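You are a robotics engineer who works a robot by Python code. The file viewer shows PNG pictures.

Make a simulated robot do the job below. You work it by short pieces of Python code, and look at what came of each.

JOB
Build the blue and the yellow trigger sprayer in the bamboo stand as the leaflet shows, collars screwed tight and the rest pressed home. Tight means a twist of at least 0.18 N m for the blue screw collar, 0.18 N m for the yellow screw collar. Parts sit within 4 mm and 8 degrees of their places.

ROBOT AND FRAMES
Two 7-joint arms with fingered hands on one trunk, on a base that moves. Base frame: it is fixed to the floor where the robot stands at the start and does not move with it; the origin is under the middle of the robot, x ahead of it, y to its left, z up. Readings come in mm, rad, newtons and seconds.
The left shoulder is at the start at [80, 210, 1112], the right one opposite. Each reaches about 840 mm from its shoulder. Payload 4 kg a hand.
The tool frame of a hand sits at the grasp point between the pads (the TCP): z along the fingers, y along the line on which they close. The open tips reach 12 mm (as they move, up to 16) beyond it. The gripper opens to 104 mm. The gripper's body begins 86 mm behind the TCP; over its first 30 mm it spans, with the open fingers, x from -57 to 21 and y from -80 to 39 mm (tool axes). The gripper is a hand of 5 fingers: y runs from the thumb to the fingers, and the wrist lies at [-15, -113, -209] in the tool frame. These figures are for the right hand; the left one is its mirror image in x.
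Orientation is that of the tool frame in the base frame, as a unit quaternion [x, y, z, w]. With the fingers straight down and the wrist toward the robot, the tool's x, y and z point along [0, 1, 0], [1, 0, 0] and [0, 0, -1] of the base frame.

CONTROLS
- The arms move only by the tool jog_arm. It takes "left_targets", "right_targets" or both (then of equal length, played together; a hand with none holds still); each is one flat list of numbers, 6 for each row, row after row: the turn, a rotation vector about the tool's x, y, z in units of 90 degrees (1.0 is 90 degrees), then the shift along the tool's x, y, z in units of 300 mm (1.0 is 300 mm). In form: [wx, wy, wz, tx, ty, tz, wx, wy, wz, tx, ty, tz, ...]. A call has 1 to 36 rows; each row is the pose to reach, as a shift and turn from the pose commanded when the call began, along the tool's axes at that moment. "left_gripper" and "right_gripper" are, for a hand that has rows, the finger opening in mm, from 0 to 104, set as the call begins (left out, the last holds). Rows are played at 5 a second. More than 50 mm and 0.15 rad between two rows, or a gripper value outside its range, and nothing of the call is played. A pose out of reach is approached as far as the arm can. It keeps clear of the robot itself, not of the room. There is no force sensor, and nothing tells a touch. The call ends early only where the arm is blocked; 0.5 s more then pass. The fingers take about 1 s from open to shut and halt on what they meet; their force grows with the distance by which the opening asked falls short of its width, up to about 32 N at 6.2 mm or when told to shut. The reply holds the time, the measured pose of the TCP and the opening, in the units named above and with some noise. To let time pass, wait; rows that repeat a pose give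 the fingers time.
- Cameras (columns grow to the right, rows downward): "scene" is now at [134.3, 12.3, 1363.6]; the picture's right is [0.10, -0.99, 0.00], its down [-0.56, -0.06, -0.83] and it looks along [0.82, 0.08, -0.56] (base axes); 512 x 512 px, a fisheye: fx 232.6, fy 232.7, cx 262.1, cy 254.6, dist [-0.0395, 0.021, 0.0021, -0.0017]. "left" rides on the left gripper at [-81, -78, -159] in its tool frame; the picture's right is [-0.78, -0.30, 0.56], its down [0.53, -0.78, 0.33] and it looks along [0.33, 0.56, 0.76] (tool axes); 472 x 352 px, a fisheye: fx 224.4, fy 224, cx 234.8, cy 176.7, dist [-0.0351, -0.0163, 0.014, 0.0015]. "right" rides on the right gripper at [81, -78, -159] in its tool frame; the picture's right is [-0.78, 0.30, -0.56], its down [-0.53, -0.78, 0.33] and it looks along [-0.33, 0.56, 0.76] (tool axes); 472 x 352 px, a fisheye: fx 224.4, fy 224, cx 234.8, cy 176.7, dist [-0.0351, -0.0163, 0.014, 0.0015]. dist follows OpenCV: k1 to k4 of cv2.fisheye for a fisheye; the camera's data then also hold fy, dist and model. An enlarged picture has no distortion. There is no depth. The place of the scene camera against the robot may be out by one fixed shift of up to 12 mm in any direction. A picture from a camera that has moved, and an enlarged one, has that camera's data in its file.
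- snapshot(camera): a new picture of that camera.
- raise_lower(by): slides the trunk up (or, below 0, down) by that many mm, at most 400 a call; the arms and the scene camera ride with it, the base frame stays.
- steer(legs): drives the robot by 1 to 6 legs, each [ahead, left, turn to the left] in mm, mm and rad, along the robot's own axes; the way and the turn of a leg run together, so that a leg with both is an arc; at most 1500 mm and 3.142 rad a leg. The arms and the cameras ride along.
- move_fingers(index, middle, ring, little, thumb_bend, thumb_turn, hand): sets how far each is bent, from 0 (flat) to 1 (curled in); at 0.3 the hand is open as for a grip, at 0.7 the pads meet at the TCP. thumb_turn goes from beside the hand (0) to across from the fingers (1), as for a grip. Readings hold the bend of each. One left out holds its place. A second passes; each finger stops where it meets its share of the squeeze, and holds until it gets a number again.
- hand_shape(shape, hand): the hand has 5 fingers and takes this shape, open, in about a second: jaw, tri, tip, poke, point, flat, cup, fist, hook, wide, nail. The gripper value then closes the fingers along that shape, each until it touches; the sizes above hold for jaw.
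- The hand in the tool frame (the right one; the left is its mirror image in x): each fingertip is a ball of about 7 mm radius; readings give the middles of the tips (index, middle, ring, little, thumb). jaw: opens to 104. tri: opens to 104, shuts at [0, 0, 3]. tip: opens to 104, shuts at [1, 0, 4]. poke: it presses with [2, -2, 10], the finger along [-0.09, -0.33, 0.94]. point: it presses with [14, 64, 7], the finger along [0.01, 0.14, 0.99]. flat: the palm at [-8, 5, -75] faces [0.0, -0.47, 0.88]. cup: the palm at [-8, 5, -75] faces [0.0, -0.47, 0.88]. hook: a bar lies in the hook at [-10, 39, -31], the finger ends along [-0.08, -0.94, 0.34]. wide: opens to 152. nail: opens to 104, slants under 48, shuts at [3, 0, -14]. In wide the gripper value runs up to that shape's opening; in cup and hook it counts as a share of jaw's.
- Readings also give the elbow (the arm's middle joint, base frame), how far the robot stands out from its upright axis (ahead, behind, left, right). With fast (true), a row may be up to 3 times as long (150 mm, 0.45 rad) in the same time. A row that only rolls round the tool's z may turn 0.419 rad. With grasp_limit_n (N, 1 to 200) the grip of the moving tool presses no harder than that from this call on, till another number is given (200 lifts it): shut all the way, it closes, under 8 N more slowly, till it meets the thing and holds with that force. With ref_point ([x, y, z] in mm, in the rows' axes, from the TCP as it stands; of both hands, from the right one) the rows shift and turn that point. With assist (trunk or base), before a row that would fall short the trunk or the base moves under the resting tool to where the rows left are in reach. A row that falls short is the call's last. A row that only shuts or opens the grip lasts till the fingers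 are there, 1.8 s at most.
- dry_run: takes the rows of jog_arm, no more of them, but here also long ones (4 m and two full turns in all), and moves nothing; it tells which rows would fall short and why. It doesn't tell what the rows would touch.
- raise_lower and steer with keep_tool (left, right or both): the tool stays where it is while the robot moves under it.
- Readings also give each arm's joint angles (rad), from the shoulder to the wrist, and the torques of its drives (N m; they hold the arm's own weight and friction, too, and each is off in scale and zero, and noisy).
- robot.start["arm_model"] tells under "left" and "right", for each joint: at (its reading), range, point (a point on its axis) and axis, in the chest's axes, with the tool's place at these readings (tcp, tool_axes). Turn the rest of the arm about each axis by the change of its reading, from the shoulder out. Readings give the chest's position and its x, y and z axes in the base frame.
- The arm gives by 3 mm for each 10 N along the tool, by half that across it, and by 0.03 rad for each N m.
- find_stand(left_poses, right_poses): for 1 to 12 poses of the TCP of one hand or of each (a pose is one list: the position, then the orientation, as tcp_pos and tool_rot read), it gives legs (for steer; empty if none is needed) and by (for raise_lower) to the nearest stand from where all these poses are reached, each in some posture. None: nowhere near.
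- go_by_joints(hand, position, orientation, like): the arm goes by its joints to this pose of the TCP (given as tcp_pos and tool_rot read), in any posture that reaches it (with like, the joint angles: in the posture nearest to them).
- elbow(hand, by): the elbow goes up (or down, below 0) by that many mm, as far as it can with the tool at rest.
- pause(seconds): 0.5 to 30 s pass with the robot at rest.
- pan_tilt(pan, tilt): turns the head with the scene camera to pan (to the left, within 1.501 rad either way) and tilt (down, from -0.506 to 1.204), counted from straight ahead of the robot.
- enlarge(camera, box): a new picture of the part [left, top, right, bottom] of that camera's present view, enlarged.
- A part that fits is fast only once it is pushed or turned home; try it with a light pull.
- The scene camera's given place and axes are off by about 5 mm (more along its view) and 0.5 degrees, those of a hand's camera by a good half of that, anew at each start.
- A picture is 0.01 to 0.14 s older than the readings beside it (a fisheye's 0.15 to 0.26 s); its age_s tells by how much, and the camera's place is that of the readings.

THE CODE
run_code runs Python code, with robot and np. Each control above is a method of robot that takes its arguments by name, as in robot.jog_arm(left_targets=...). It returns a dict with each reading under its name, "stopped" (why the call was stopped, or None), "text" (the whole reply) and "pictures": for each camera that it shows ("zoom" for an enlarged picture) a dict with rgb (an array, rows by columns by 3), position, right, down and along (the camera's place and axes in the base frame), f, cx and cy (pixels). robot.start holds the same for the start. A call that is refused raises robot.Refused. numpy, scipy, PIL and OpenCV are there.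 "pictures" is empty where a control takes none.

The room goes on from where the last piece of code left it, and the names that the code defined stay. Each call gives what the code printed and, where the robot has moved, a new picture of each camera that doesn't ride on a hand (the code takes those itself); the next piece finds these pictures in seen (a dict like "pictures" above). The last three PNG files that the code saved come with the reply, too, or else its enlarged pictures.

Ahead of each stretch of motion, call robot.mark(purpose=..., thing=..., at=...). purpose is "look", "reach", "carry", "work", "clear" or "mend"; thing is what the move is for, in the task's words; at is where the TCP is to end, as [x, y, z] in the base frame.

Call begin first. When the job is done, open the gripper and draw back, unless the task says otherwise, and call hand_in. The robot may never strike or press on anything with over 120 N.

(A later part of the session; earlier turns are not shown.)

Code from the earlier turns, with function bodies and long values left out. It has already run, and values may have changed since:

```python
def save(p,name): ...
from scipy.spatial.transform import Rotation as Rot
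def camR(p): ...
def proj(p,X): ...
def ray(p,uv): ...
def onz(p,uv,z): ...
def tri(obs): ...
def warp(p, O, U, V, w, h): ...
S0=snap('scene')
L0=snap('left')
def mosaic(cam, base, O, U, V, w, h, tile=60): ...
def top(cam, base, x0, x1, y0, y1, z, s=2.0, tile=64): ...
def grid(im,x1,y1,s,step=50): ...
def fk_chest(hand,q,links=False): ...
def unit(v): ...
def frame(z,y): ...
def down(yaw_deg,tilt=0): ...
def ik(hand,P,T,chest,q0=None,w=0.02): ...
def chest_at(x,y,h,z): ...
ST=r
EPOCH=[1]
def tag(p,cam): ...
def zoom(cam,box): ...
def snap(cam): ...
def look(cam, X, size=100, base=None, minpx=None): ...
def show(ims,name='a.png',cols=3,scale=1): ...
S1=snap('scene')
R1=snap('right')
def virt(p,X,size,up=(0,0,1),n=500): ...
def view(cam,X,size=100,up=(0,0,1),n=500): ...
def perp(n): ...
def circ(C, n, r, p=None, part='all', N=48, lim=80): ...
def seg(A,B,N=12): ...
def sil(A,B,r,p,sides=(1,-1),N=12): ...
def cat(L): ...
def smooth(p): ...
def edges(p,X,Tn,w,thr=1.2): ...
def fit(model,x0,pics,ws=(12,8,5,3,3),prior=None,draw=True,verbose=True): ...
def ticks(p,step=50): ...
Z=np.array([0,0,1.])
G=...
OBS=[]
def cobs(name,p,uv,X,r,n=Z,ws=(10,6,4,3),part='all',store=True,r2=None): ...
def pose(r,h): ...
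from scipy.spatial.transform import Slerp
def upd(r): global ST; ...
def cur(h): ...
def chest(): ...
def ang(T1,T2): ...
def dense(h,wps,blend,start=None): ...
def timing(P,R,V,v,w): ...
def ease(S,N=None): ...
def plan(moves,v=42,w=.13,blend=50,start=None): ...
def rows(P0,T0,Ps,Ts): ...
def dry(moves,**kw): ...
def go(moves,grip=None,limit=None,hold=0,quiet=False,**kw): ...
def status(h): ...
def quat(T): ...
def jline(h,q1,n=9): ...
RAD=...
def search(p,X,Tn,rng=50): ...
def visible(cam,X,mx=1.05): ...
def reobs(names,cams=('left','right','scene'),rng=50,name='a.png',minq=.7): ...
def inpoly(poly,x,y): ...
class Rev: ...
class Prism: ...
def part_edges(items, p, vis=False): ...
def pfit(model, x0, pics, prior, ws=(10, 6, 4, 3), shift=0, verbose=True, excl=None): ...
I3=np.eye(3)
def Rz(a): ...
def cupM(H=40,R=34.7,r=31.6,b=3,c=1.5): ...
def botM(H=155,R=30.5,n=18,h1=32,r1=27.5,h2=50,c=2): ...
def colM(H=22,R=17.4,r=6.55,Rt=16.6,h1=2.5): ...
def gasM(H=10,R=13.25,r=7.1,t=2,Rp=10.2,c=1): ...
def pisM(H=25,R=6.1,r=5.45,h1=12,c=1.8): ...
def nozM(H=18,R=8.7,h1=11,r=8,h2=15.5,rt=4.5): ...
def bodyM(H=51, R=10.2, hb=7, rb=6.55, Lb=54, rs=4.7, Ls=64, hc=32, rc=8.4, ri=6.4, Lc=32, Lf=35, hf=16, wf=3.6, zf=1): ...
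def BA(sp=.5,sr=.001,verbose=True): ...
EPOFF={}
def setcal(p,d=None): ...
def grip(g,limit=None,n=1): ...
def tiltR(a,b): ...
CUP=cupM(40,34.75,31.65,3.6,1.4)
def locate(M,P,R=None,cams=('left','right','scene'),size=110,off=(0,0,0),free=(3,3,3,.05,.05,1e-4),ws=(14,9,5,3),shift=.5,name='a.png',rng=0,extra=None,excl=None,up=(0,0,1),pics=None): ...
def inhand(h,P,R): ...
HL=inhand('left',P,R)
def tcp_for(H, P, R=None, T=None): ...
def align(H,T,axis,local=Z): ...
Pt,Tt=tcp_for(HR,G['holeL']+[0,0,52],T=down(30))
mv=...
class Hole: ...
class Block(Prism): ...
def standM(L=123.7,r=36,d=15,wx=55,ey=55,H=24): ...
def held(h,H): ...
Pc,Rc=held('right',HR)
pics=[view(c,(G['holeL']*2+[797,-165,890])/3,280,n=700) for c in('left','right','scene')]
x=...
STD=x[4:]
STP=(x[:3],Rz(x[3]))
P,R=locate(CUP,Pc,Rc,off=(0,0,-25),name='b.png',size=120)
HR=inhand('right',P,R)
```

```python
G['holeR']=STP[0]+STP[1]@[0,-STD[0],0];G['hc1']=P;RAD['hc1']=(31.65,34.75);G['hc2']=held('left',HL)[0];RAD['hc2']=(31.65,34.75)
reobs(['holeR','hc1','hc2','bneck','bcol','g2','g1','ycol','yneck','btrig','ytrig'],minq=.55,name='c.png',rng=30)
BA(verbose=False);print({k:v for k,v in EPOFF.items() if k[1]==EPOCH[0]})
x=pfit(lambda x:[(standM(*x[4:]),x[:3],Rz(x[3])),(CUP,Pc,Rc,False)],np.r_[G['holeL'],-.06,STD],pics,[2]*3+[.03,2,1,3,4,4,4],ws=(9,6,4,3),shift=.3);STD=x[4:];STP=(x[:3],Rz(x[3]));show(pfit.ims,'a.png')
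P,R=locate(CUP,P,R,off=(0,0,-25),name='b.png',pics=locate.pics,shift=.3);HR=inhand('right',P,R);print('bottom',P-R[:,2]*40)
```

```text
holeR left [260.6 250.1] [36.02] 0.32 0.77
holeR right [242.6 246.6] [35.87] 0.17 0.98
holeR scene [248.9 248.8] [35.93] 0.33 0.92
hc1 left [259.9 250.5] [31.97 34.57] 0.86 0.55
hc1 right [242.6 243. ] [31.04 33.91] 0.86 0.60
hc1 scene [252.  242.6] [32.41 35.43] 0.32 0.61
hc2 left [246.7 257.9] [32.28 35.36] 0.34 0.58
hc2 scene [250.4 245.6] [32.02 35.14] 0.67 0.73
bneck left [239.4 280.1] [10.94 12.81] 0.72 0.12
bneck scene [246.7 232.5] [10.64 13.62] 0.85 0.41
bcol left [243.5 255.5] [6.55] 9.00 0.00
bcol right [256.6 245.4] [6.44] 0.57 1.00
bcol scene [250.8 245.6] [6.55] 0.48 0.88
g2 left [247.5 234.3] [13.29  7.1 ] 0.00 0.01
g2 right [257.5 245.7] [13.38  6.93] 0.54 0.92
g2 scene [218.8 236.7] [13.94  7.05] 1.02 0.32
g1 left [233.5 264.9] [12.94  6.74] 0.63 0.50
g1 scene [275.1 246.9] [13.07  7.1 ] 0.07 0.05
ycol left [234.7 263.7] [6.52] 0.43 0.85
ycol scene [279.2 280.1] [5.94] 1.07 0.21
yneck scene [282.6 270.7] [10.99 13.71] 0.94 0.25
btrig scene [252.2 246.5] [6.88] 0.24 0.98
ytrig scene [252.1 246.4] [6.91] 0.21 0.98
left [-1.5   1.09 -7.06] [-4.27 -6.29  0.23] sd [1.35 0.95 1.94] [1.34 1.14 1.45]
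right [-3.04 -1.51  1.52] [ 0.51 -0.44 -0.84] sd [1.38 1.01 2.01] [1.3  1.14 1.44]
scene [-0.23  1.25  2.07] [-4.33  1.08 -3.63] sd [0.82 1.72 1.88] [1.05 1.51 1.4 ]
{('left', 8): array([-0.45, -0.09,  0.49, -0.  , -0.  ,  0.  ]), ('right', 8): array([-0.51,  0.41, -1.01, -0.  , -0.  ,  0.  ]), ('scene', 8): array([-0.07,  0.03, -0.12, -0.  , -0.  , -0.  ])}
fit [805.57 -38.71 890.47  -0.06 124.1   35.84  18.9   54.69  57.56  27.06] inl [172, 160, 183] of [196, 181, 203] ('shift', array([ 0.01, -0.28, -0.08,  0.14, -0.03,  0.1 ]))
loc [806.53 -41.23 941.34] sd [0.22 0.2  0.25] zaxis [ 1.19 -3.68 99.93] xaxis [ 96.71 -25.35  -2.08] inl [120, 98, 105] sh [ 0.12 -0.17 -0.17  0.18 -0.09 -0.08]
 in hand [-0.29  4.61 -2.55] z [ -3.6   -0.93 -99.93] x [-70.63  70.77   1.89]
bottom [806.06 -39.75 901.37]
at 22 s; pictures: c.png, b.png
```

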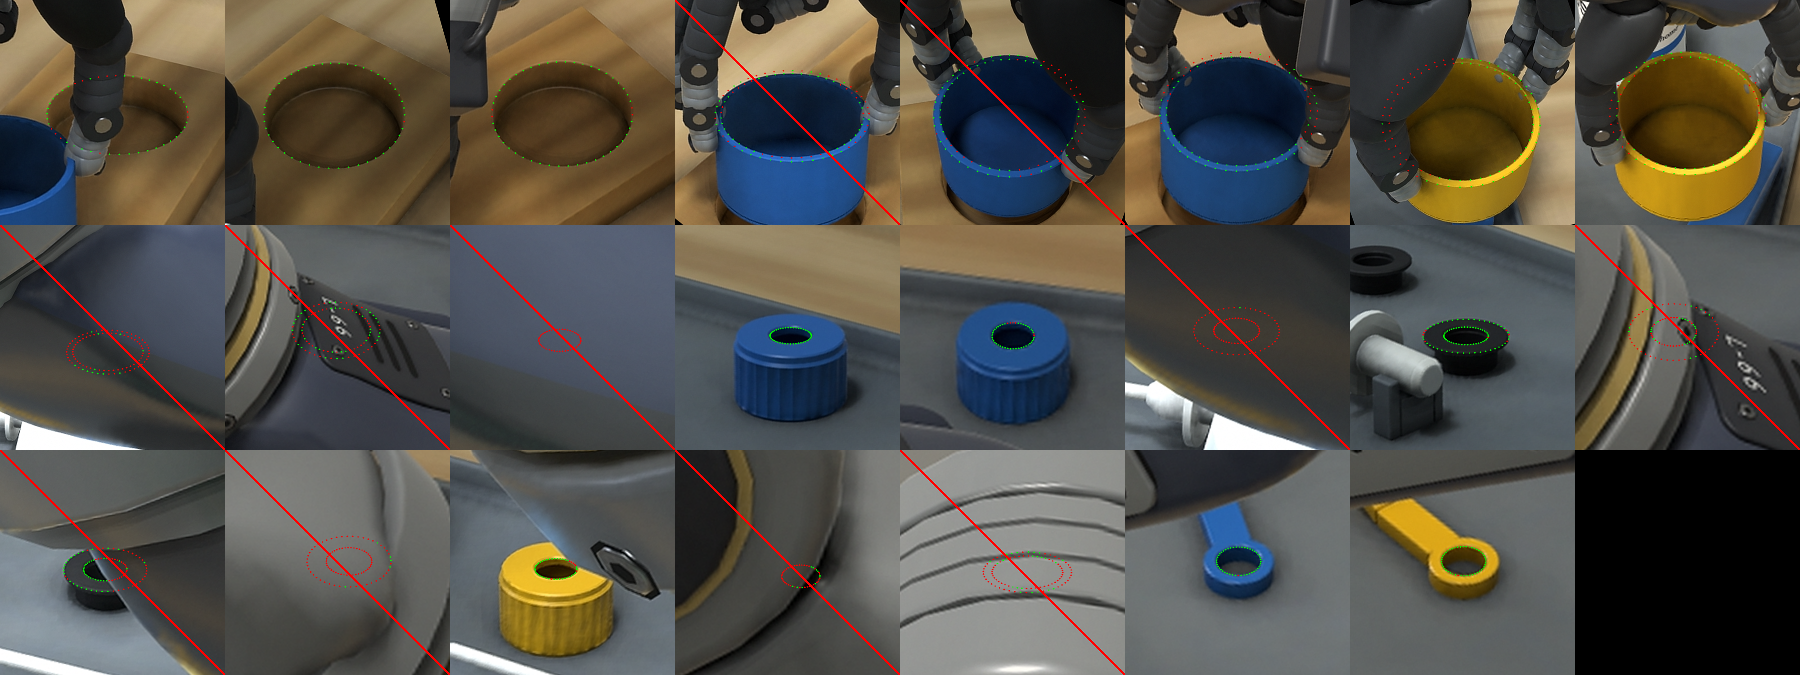

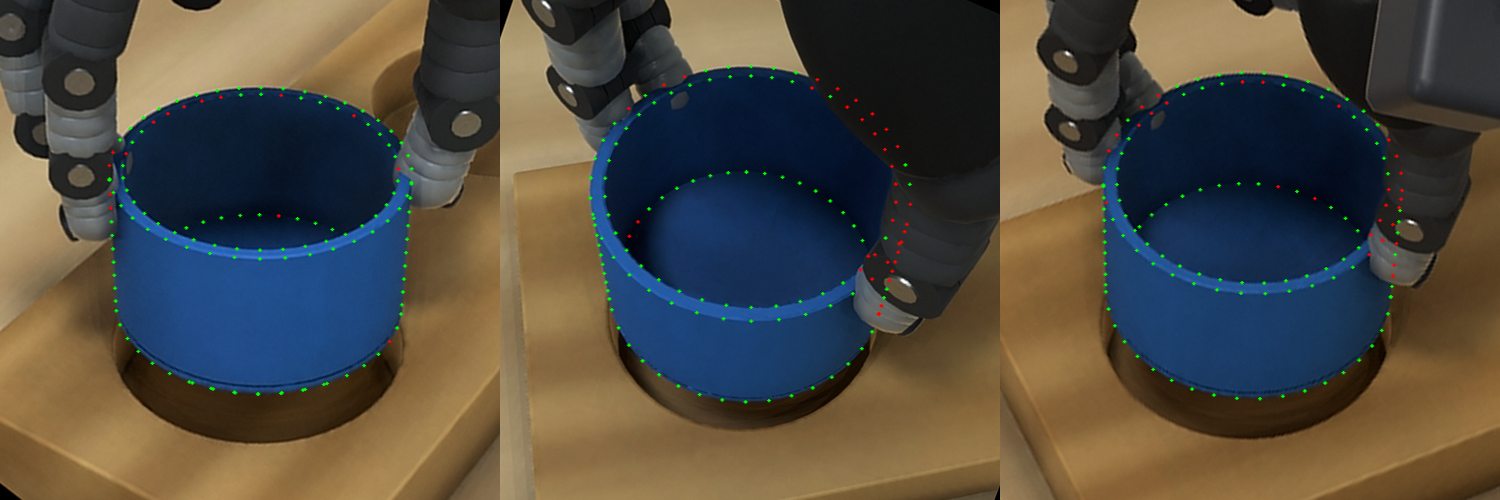

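```python
OBS[:]=[o for o in OBS if not o['name'].startswith('hc')]
def force(h,ref):
    # rough wrench on the tool from the change of joint torques
    q=np.array(ST[h+'_joint angles']);P,T,pts,ax=fk_chest(h,q,True);cR=chest()[1]
    J=np.cross(ax,(P-pts)/1000);d=np.array(ST[h+'_joint torques'])-ref
    return -cR@np.linalg.lstsq(J[:6],d[:6],rcond=None)[0]
def tq(h): return np.array(ST[h+'_joint torques'])
robot.mark(purpose='carry',thing='blue cup',at=[803,-41,908])
T1=align(HR,cur('right')[1],Z);home=STP[0]+[0,0,21]
p1,_=tcp_for(HR,home+[0,0,23],T=T1);p2,_=tcp_for(HR,home,T=T1)
go({'right':[(p1,T1,5),(p2,T1,6)]},blend=1);t0=tq('right')
P,R=locate(CUP,*held('right',HR),off=(0,0,-15),name='a.png',size=120,shift=.6,extra=[(standM(*STD),)+STP]);print(t0)
```

```text
right t 24.1 rows 7 at [803.  -40.2 908.6] err [ 1.53  0.68 -0.36] rot [ 9.23 -0.07 -4.39] open 59.7
loc [805.29 -38.02 912.63] sd [0.37 0.37 0.41] zaxis [ 0.25 -1.12 99.99] xaxis [ 96.61 -25.81  -0.53] inl [87, 79, 77] sh [ 0.84 -0.49 -0.72  0.86 -0.19 -0.88]
[-0.8   8.65  2.71  4.41  0.04  0.99  0.19]
at 24 s; pictures: scene, a.png
```

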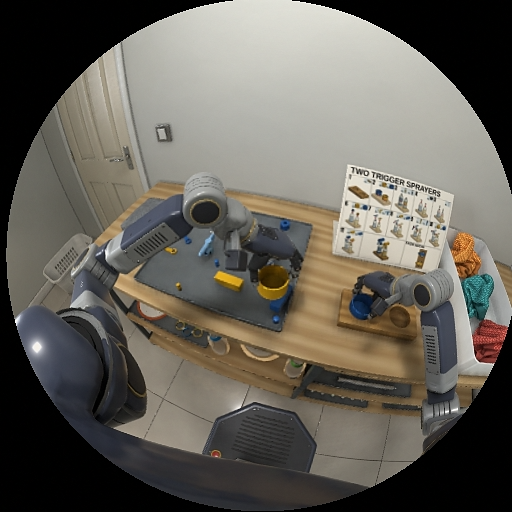

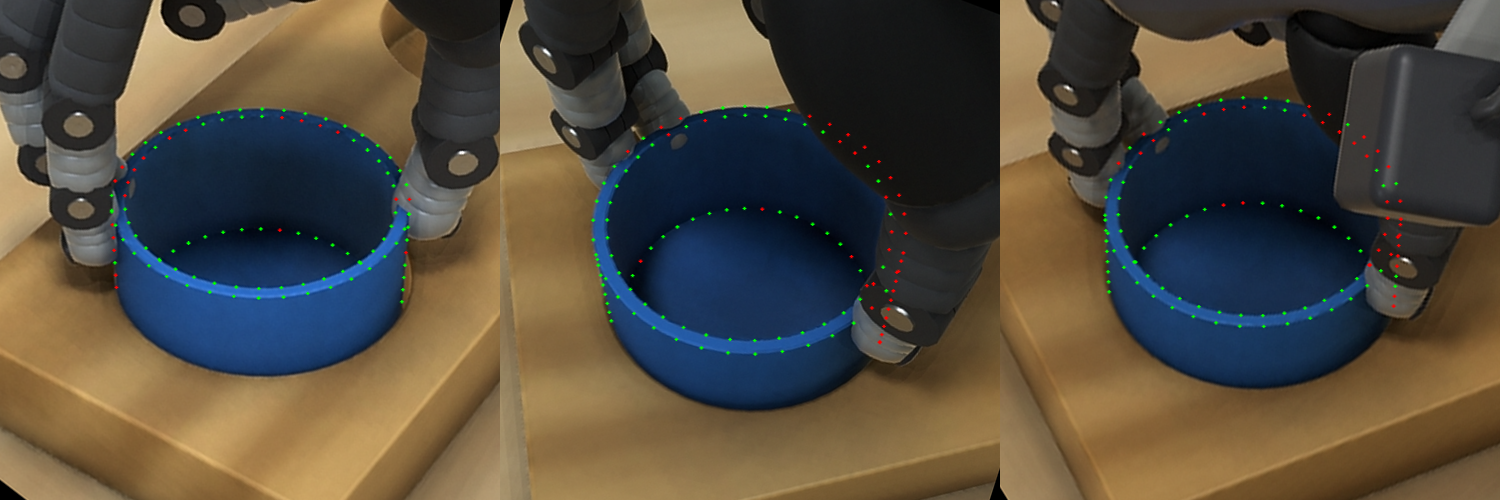

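```python
def nudge(h,d,v=4,hold=0,quiet=True,**kw):
    P,T=cur(h);t0=tq(h);go({h:[(P+np.array(d,float),T,v)]},quiet=quiet,hold=hold,**kw);print(h,'moved',cur(h)[0]-P,'dF',force(h,t0),'t',ST['t'])
def two(A,B,C,size,cams=('left','right','scene'),fa=(1.5,1.5,1.5,.004,.004,.004),fb=(3,3,3,.05,.05,1e-4),ws=(12,8,5,3),name='a.png',n=500,extra=(),pics=None,shift=.7,excl=None,up=(0,0,1)):
    pics=pics or [view(c,C,size,up,n=n) for c in cams if visible(c,C,1.1)];two.pics=pics
    m=lambda x:[(A[0],x[:3],A[2]@Rot.from_rotvec(x[3:6]).as_matrix()),(B[0],x[6:9],B[2]@Rot.from_rotvec(x[9:12]).as_matrix())]+[e+(False,) for e in extra]
    x=pfit(m,np.r_[A[1],0,0,0,B[1],0,0,0],pics,np.r_[fa,fb],ws,shift,False,excl);a,b=m(x)[:2]
    print('A',a[1],'z',a[2][:,2]*100,'| B',b[1],'z',b[2][:,2]*100,'x',b[2][:,0]*100,'| B-A',b[1]-a[1],'inl',pfit.n,'sh',pfit.shift)
    if name: show(pfit.ims,name)
    return a[1:],b[1:]
STAND=standM(*STD)
robot.mark(purpose='work',thing='blue cup',at=[803,-40,905])
nudge('right',[0,0,-7],hold=1)
a,b=two((STAND,)+STP,(CUP,STP[0]+[0,0,21],I3),STP[0]+[0,-10,0],170,n=600)
```

```text
right moved [-0.7 -0.4 -2.2] dF [-1.23 -0.3  10.18] t 25.0
A [804.71 -39.04 890.67] z [  0.08   0.09 100.  ] | B [805.32 -38.19 910.47] z [ -0.29  -0.04 100.  ] x [100.    -0.     0.29] | B-A [ 0.6   0.85 19.8 ] inl [212, 155, 178] sh [ 1.55 -0.26 -0.81  0.09 -0.62 -0.39]
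at 25 s; pictures: scene, a.png
```

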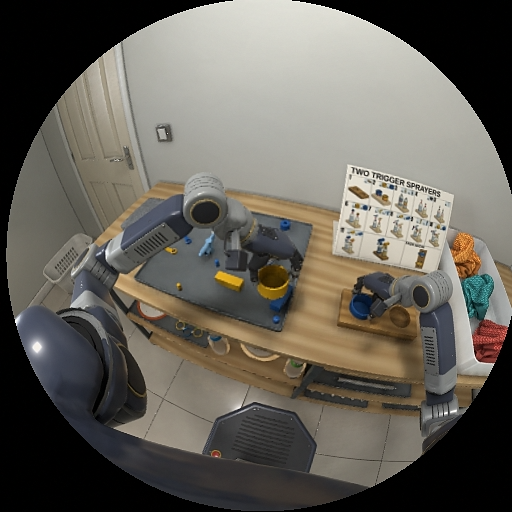

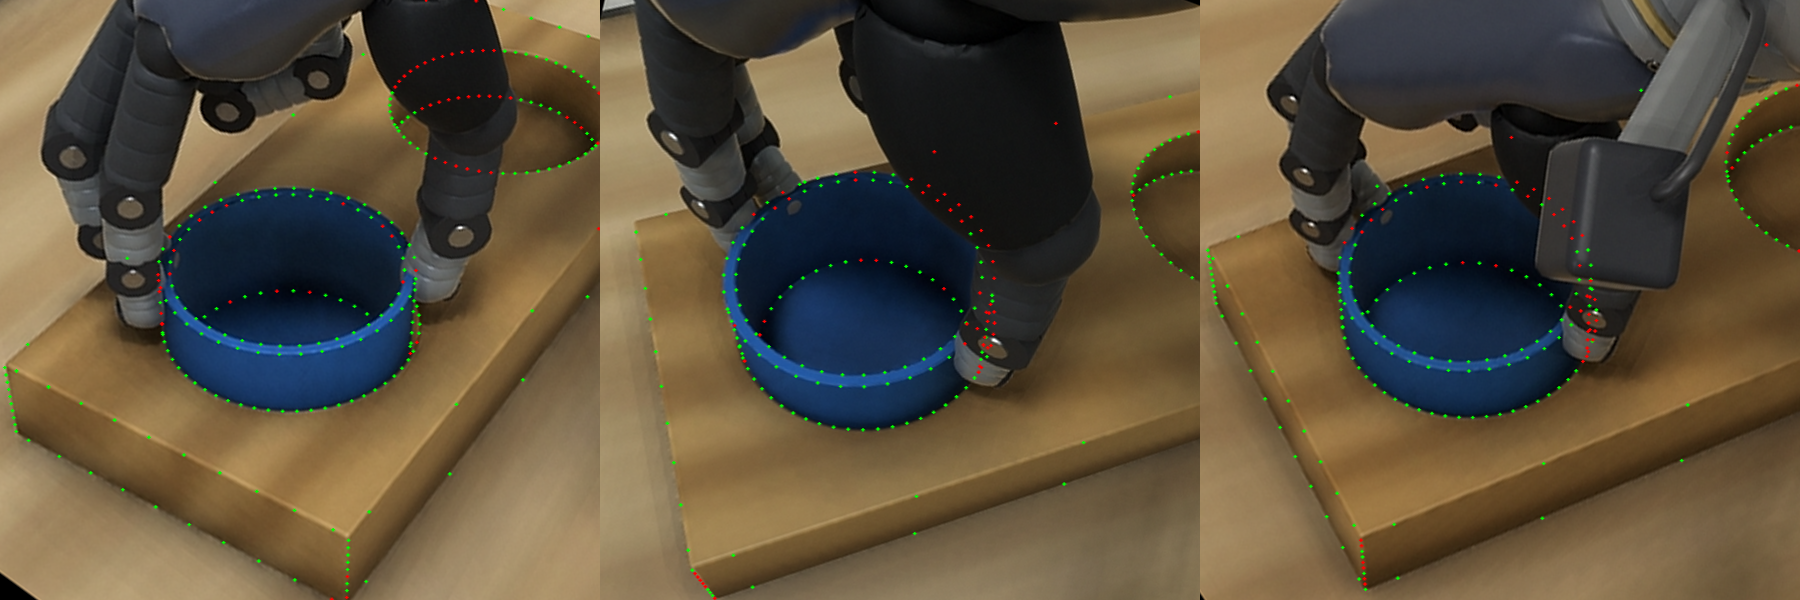

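```python
robot.mark(purpose='work',thing='blue cup',at=[803,-40,914])
nudge('right',[0,0,11],v=3,limit=4,grip={'right':0});status('right')
a,b=two((STAND,)+STP,(CUP,STP[0]+[0,0,21],I3),STP[0]+[0,-10,0],170,n=600,fb=(3,3,6,.05,.05,1e-4),ws=(20,12,8,5,3))
```

```text
right moved [ 1.1 -0.1  7.6] dF [  2.07   0.76 -10.57] t 26.5
right tri open 71.1 bend [0.37, 0.46, 1.0, 1.0, 0.44, 1.0] 
 tips [[8.8, 49.5, 4.5], [-7.7, 38.7, 4.3], [-24.6, -4.6, -64.9], [-37.3, -6.2, -69.9], [-0.4, -39.2, 1.8]] 
 q [0.819, 0.712, -1.052, 1.925, 0.719, -1.531, 0.005] tq [-0.64, 8.48, 2.97, 4.49, -0.04, 0.85, 0.18] elbow [511.4, -241.8, 942.2] chest [337.1, 127.0, 1176.1]
A [805.27 -38.59 890.79] z [ -0.15   0.16 100.  ] | B [804.44 -39.15 915.56] z [ -0.41   0.28 100.  ] x [100.     0.     0.41] | B-A [-0.83 -0.57 24.77] inl [236, 154, 184] sh [ 1.19 -1.16 -1.57  0.72  0.08 -0.28]
at 26 s; pictures: scene, a.png
```

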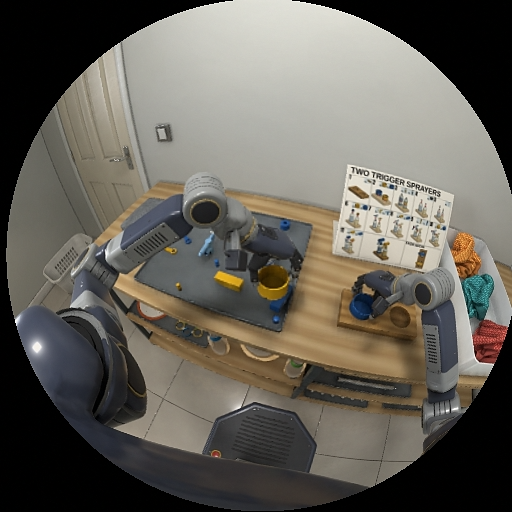

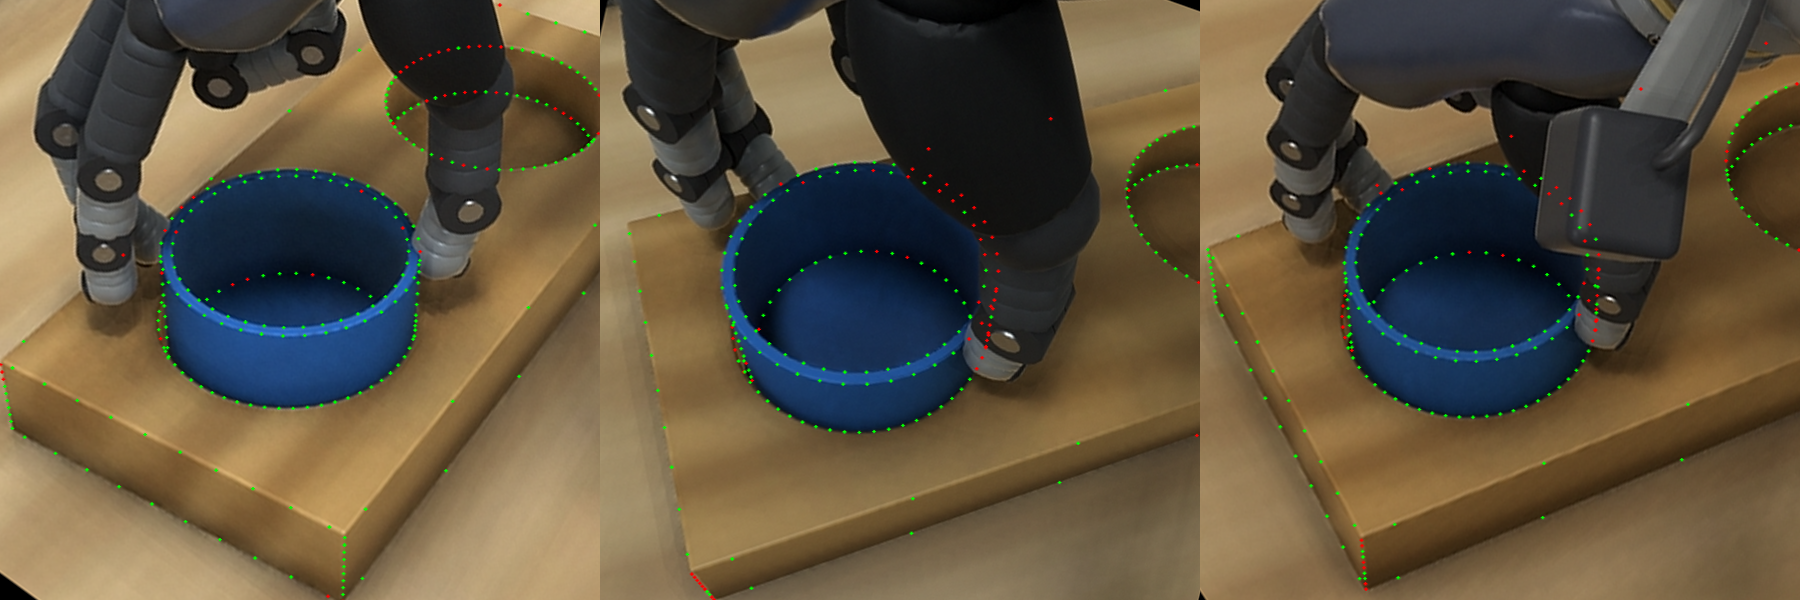

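```python
robot.mark(purpose='work',thing='blue cup',at=[803,-40,904])
t0=tq('right')
nudge('right',[0,0,-10],v=3,limit=200,grip={'right':0},hold=1);status('right')
nudge('right',[0,0,-9],v=3,hold=1);print('F',force('right',t0));status('right')
a,b=two((STAND,)+STP,(CUP,STP[0]+[0,0,20],I3),STP[0]+[0,-10,0],170,n=600,fb=(3,3,6,.05,.05,1e-4),ws=(16,12,8,5,3))
```

```text
right moved [-1.4 -0.7 -6.5] dF [-1.18 -1.24 10.4 ] t 27.8
right tri open 58.1 bend [0.43, 0.45, 1.0, 1.0, 0.55, 0.99] 
 tips [[8.0, 40.5, 6.3], [-9.3, 40.0, 4.1], [-25.1, -3.6, -65.0], [-37.3, -6.2, -69.9], [0.6, -36.0, 2.7]] 
 q [0.833, 0.688, -1.065, 1.923, 0.702, -1.513, -0.012] tq [-1.28, 6.43, 0.72, 1.76, 0.15, -0.2, 0.09] elbow [505.6, -238.6, 936.9] chest [334.3, 126.0, 1176.6]
right moved [ 1.   0.5 -1.2] dF [-1.73  0.18 16.79] t 29.1
F [-2.9  -1.06 27.15]
right tri open 58.1 bend [0.43, 0.46, 1.0, 1.0, 0.55, 1.0] 
 tips [[8.0, 40.5, 6.3], [-10.3, 38.9, 4.4], [-25.1, -3.6, -65.0], [-37.3, -6.2, -69.9], [0.6, -36.0, 2.7]] 
 q [0.845, 0.688, -1.086, 1.92, 0.7, -1.492, -0.012] tq [-1.11, 3.16, -2.61, -2.77, -0.18, -1.83, 0.08] elbow [503.3, -240.0, 940.7] chest [332.8, 128.0, 1176.8]
A [805.43 -39.1  889.99] z [ -0.01   0.24 100.  ] | B [805.51 -38.15 909.92] z [ -0.39   0.35 100.  ] x [100.     0.     0.39] | B-A [ 0.08  0.96 19.93] inl [220, 148, 176] sh [ 0.65 -0.23  0.17  0.21 -0.32 -0.31]
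at 29 s; pictures: scene, a.png
```

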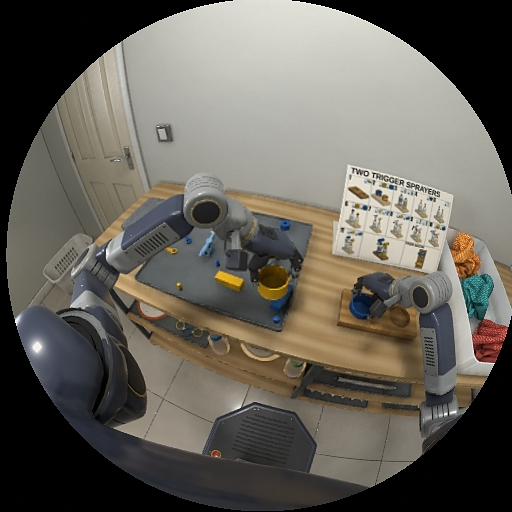

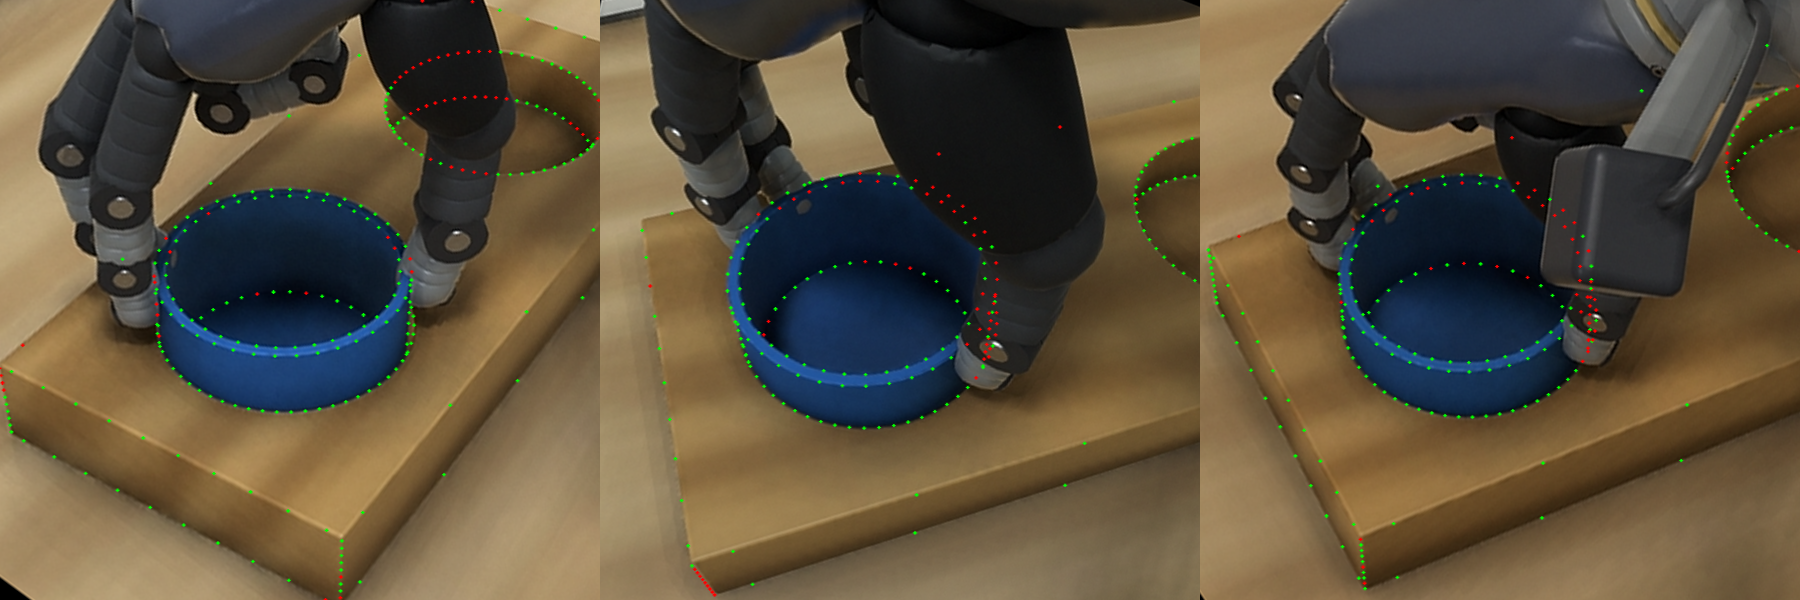

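```python
nudge('right',[0,0,17],v=4,limit=4,grip={'right':0})
a,b=two((STAND,)+STP,(CUP,STP[0]+[0,0,22],I3),STP[0]+[0,-10,0],170,n=600,fb=(3,3,6,.05,.05,1e-4),ws=(20,12,8,5,3));status('right')
```

```text
right moved [-0.7  0.6  3.2] dF [  2.54   1.18 -28.03] t 30.8
A [805.43 -38.59 890.56] z [ -0.15   0.1  100.  ] | B [804.5  -38.25 913.  ] z [ 0.04  1.89 99.98] x [100.    -0.    -0.04] | B-A [-0.93  0.34 22.45] inl [229, 161, 181] sh [ 1.79 -0.41 -1.82 -0.35  0.14 -0.12]
right tri open 69.6 bend [0.38, 0.45, 1.0, 1.0, 0.46, 0.99] 
 tips [[7.5, 47.7, 5.0], [-9.5, 39.2, 5.4], [-25.5, -4.2, -63.6], [-35.9, -6.4, -69.8], [1.0, -39.0, 3.0]] 
 q [0.829, 0.709, -1.066, 1.927, 0.717, -1.522, 0.005] tq [-0.73, 8.65, 3.69, 4.3, -0.02, 0.79, 0.16] elbow [508.2, -247.3, 943.0] chest [336.6, 126.8, 1175.9]
at 31 s; pictures: scene, a.png
```

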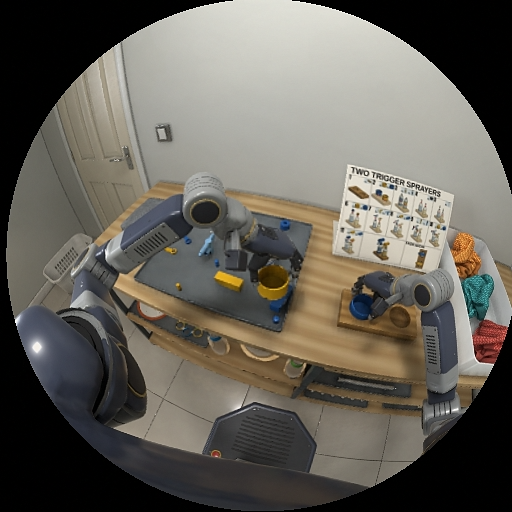

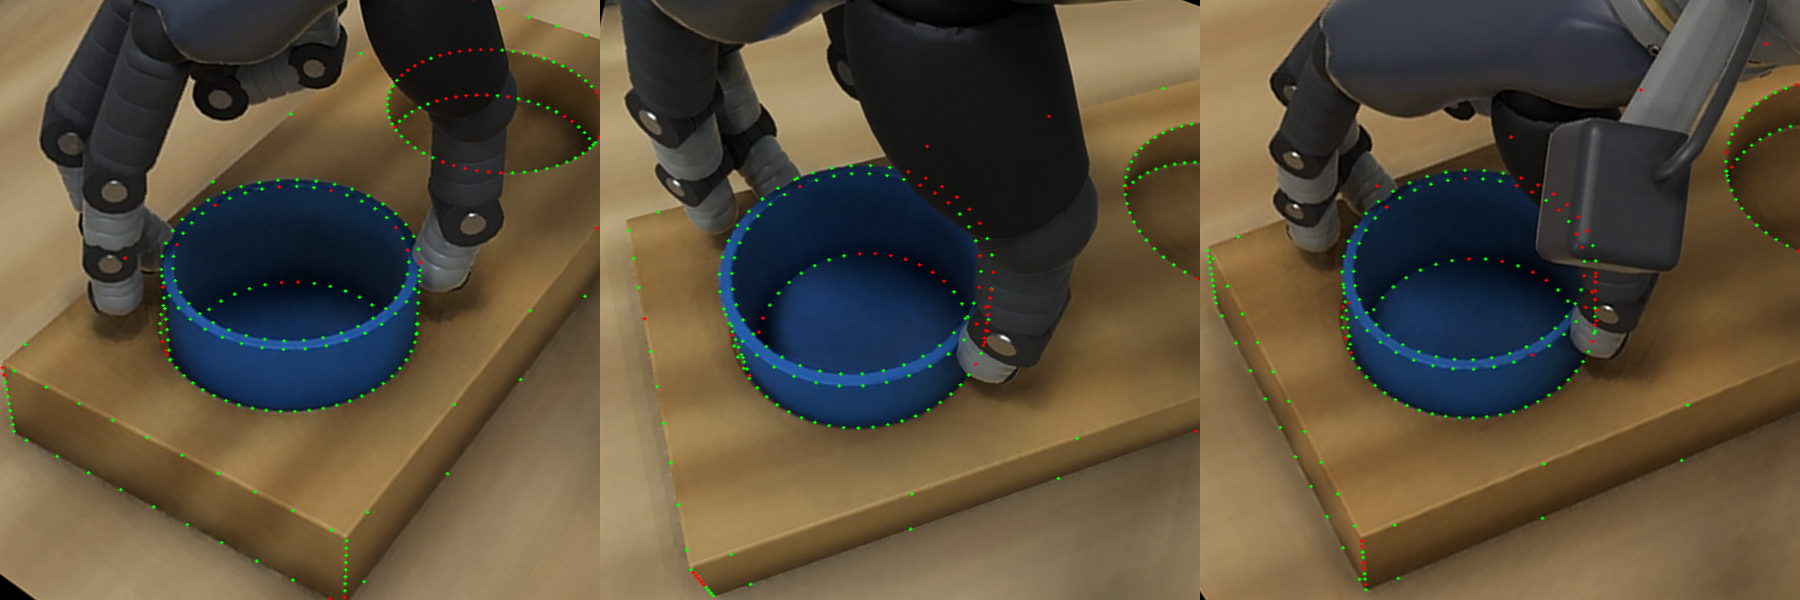

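```python
a=virt(tag(S0,'scene') if 'cam' not in S0 else S0,[760,-420,920],800,n=700)
b=virt(tag(L0,'left') if 'cam' not in L0 else L0,[760,-420,920],800,n=700)
c=virt(R1,[760,-420,920],800,n=700);d=virt(S1,[760,-420,920],800,n=700)
show([ticks(i) for i in(a,b,c,d)],'a.png',2);BK=(a,b,c,d)
```

```text
at 31 s; pictures: a.png
```

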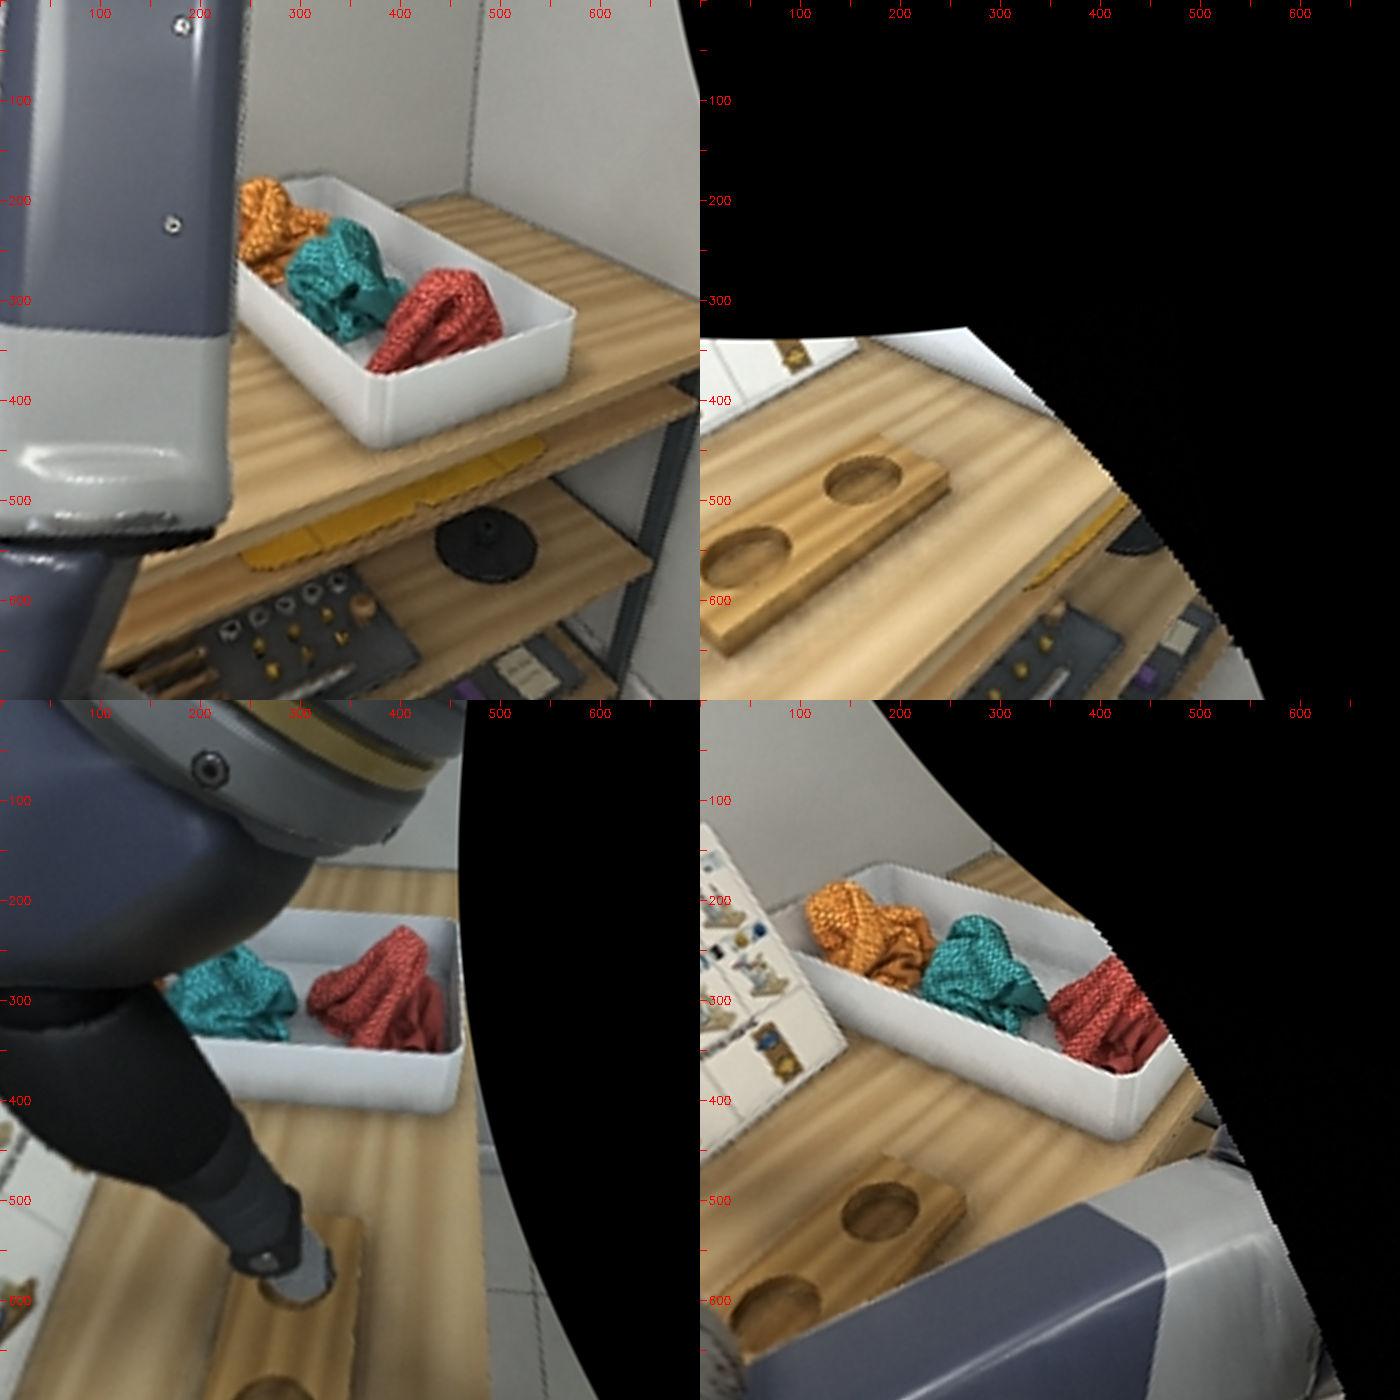

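```python
a,b,c,d=BK
print('corner top',tri([(a,(378,377)),(c,(455,352)),(d,(425,375))]))
print('corner bot',tri([(a,(378,449)),(c,(445,412)),(d,(420,440))]))
print('red top',tri([(a,(452,270)),(c,(405,230))]),'teal',tri([(a,(340,219)),(d,(270,216))]))
print('rim',onz(d,(100,255),950),'leaflet BR',onz(d,(148,346),864),'edge',onz(a,(400,470),863),onz(a,(150,548),863))
```

```text
corner top (array([ 649.06, -377.  ,  955.94]), [0.4, 0.8, 0.9])
corner bot (array([ 649.66, -378.43,  863.3 ]), [2.3, 3.0, 0.7])
red top (array([ 700.66, -514.12, 1016.85]), [0.1, 0.1]) teal (array([ 926.17, -519.8 , 1004.19]), [0.4, 0.4])
rim [1120.15 -409.65  950.  ] leaflet BR [1023.59 -369.25  864.  ] edge [ 611.02 -379.25  863.  ] [ 651.88 -128.33  863.  ]
at 31 s; pictures: none, as the robot has not moved
```

```python
def viewpose(h,cam,target,roll=0):
    s=1 if h=='right' else -1
    u=unit(np.array(target,float)-cam);A=frame(u,Z);A=A@Rz(np.radians(roll));B=frame([.03*s,.38,.925],[0,1,0]);T=A@B.T
    return np.array(cam,float)-T@[81*s,-78,-159],T
PK=viewpose('right',[560,-386,1126],[800,-100,1000]);print(PK)
q,e,an,pts=ik('right',*PK,chest(),q0=ST['right_joint angles']);print(q,e,pts[3],pts[5])
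robot.mark(purpose='clear',thing='blue cup',at=PK[0].tolist())
nudge('right',[0,0,-2.5],v=3)
grip({'right':92},limit=200)
P,T=cur('right')
mv={'right':[(P+[0,0,60],T),([760,-200,1060],Slerp([0,1],Rot.from_matrix([T,PK[1]]))(.6).as_matrix()),PK]}
dry(mv);go(mv);status('right')
G['holeR']=STP[0]+STP[1]@[0,-STD[0],0]
robot.mark(purpose='carry',thing='yellow cup',at=(G['holeR']+[0,0,50]).tolist())
Pt,Tt=tcp_for(HL,G['holeR']+[0,0,52],T=down(-50))
mv={'left':[(Pt+[-5,60,45],Tt),(Pt+[0,0,15],Tt),(Pt,Tt,15)]}
dry(mv);go(mv);status('left')
P,R=held('left',HL)
a,b=two((STAND,)+STP,(CUP,P,R),G['holeR']+[0,0,15],160,n=600,ws=(18,12,8,5,3),extra=[(CUP,STP[0]+[0,0,20],I3)])
```

```text
(array([ 734.69, -311.78, 1082.42]), array([[-0.75,  0.42,  0.51],
       [ 0.66,  0.5 ,  0.56],
       [-0.02,  0.76, -0.66]]))
[ 1.46  0.92 -0.64  1.32  2.11 -1.67 -1.11] 0.0032768881092644702 [ 405.1  -316.6   980.22] [ 591.47 -495.36 1134.17]
right moved [ 0.6 -1.   0.3] dF [ 1.47 -0.3   0.46] t 31.5
right t 33.0 open 93.5 tips [[9.5, 53.1, 4.9], [-8.1, 53.0, 3.8], [-24.8, -6.8, -55.6], [-36.4, -8.3, -62.3], [-0.8, -53.9, 2.8]] at [802.6, -41.3, 909.6]
10 rows: every row is in reach
right fingertips at the last pose, as now bent (base frame): [[752.0, -275.0, 1118.0], [765.0, -287.0, 1119.0], [722.0, -362.0, 1114.0], [726.0, -373.0, 1117.0], [713.0, -336.0, 1039.0]]
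right t 36.1 rows 10 at [ 735.5 -311.2 1081.3] err [ 0.81  0.58 -1.12] rot [ 0.91 -2.5  -6.95] open 93.5
right tri open 93.5 bend [0.34, 0.34, 0.95, 0.96, 0.34, 0.98] 
 tips [[7.9, 53.2, 3.1], [-8.1, 53.0, 3.8], [-24.8, -6.8, -55.6], [-36.4, -8.3, -62.3], [-0.8, -53.9, 2.8]] 
 q [1.29, 0.836, -0.323, 1.323, 1.92, -1.812, -1.051] tq [-0.68, 12.61, 1.75, 4.6, 1.15, 0.66, 0.23] elbow [446.2, -291.9, 961.8] chest [335.2, 126.6, 1177.6]
11 rows: every row is in reach
left fingertips at the last pose, as now bent (base frame): [[811.0, -197.0, 933.0], [825.0, -187.0, 933.0], [811.0, -144.0, 1003.0], [820.0, -136.0, 1007.0], [770.0, -134.0, 934.0]]
left t 39.3 rows 11 at [ 793.7 -162.7  937.9] err [-3.07  0.73 -0.32] rot [-1.2  -2.56 -6.57] open 50.7
left tri open 50.7 bend [0.48, 0.47, 1.0, 1.0, 0.55, 0.99] 
 tips [[-8.8, 36.3, 3.6], [8.6, 37.1, 4.3], [24.9, -5.4, -65.3], [36.0, -4.5, -69.6], [-0.8, -39.2, 2.1]] 
 q [-0.36, 1.395, -1.37, 1.028, 0.963, -1.094, 0.602] tq [0.56, 17.14, 3.03, 2.15, -0.42, 0.51, 0.08] elbow [703.1, 234.5, 1117.3] chest [335.9, 124.8, 1175.6]
A [804.15 -38.06 891.32] z [ -0.26  -0.2  100.  ] | B [ 797.62 -161.11  941.92] z [ -0.71  -0.16 100.  ] x [ 48.97 -87.19   0.21] | B-A [  -6.53 -123.05   50.59] inl [142, 193, 154] sh [-0.81  1.61  0.44 -0.55 -0.73 -0.7 ]
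at 39 s; pictures: scene, a.png
```

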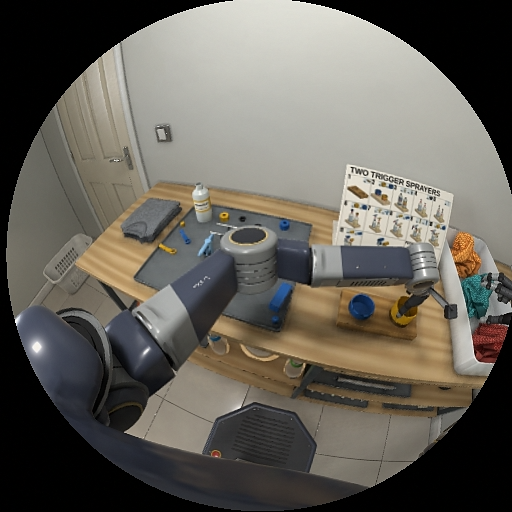

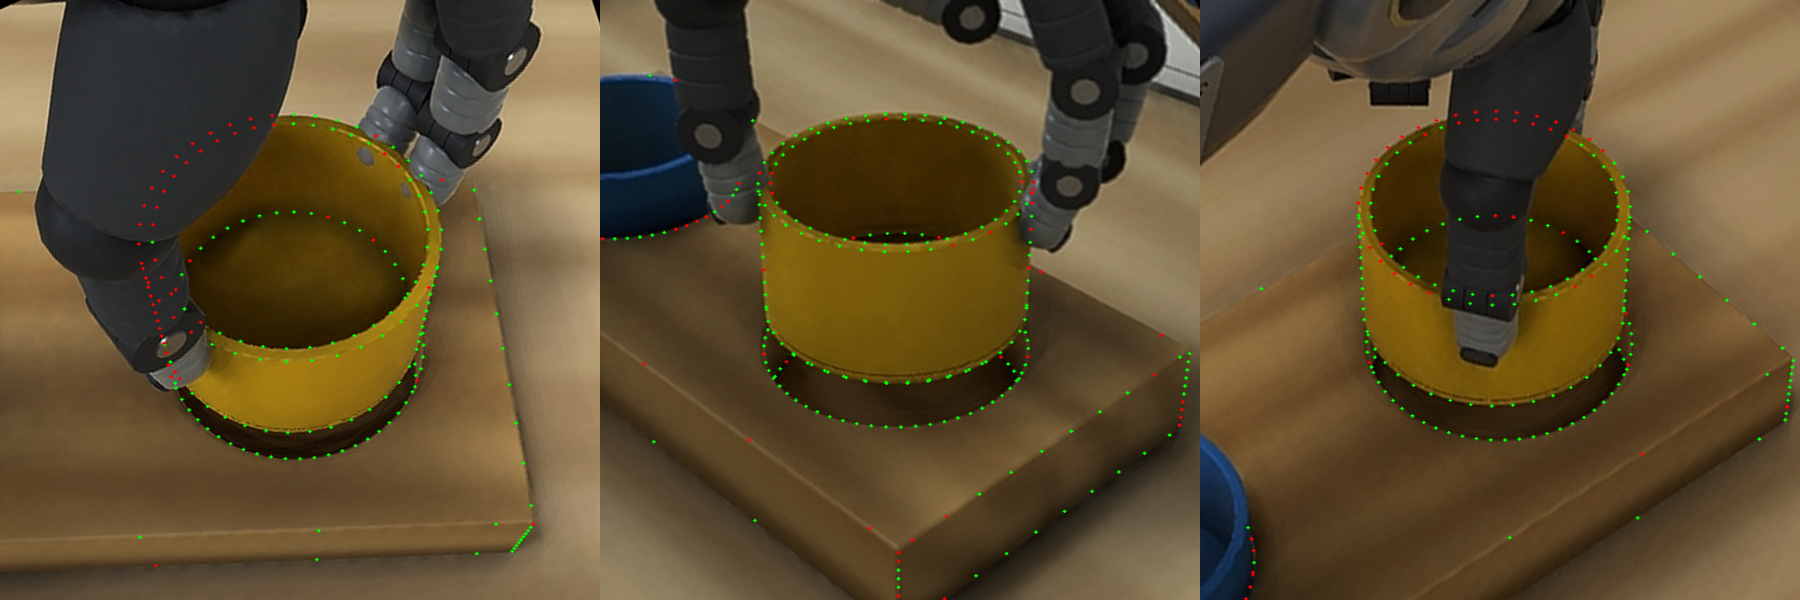

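```python
def moved(h,Pf,Pt,D=None):
    # tool pose after the rigid motion that takes point Pf to Pt and turns by D about it
    D=I3 if D is None else D;p,T=cur(h);return np.array(Pt,float)+D@(p-Pf),D@T
def turn_to(a,b):
    a=unit(a);b=unit(b);c=np.cross(a,b);s=np.linalg.norm(c);return Rot.from_rotvec(c/max(s,1e-9)*np.arctan2(s,a@b)).as_matrix()
hole=a[0]+a[1]@[0,-STD[0],0];bot=b[0]-40*b[1][:,2];print(hole,bot)
D=turn_to(b[1][:,2],Z);t0=tq('left')
robot.mark(purpose='carry',thing='yellow cup',at=(hole+[0,0,16]).tolist())
go({'left':[moved('left',bot,hole+[0,0,3],D)+(5,),moved('left',bot,hole+[0,0,-25],D)+(6,)]},blend=1,hold=1);print(force('left',t0))
a,b=two((STAND,)+STP,(CUP,hole+[0,0,20],I3),G['holeR']+[0,0,5],160,n=600,ws=(14,12,8,5,3),extra=[(CUP,STP[0]+[0,0,20],I3)])
```

```text
[ 796.74 -161.94  891.06] [ 797.91 -161.05  901.92]
left t 41.2 rows 9 at [ 794.1 -164.   905.8] err [ 1.31 -0.47  3.72] rot [-4.16 -2.86  0.01] open 51.0
[0.13 1.55 7.51]
A [803.46 -38.97 890.7 ] z [ -0.4   -0.07 100.  ] | B [ 796.14 -161.66  910.94] z [ -0.73   0.12 100.  ] x [100.     0.     0.73] | B-A [  -7.32 -122.69   20.24] inl [113, 154, 146] sh [ 0.99  0.52 -1.29  0.42 -1.42 -0.74]
at 41 s; pictures: scene, a.png
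```

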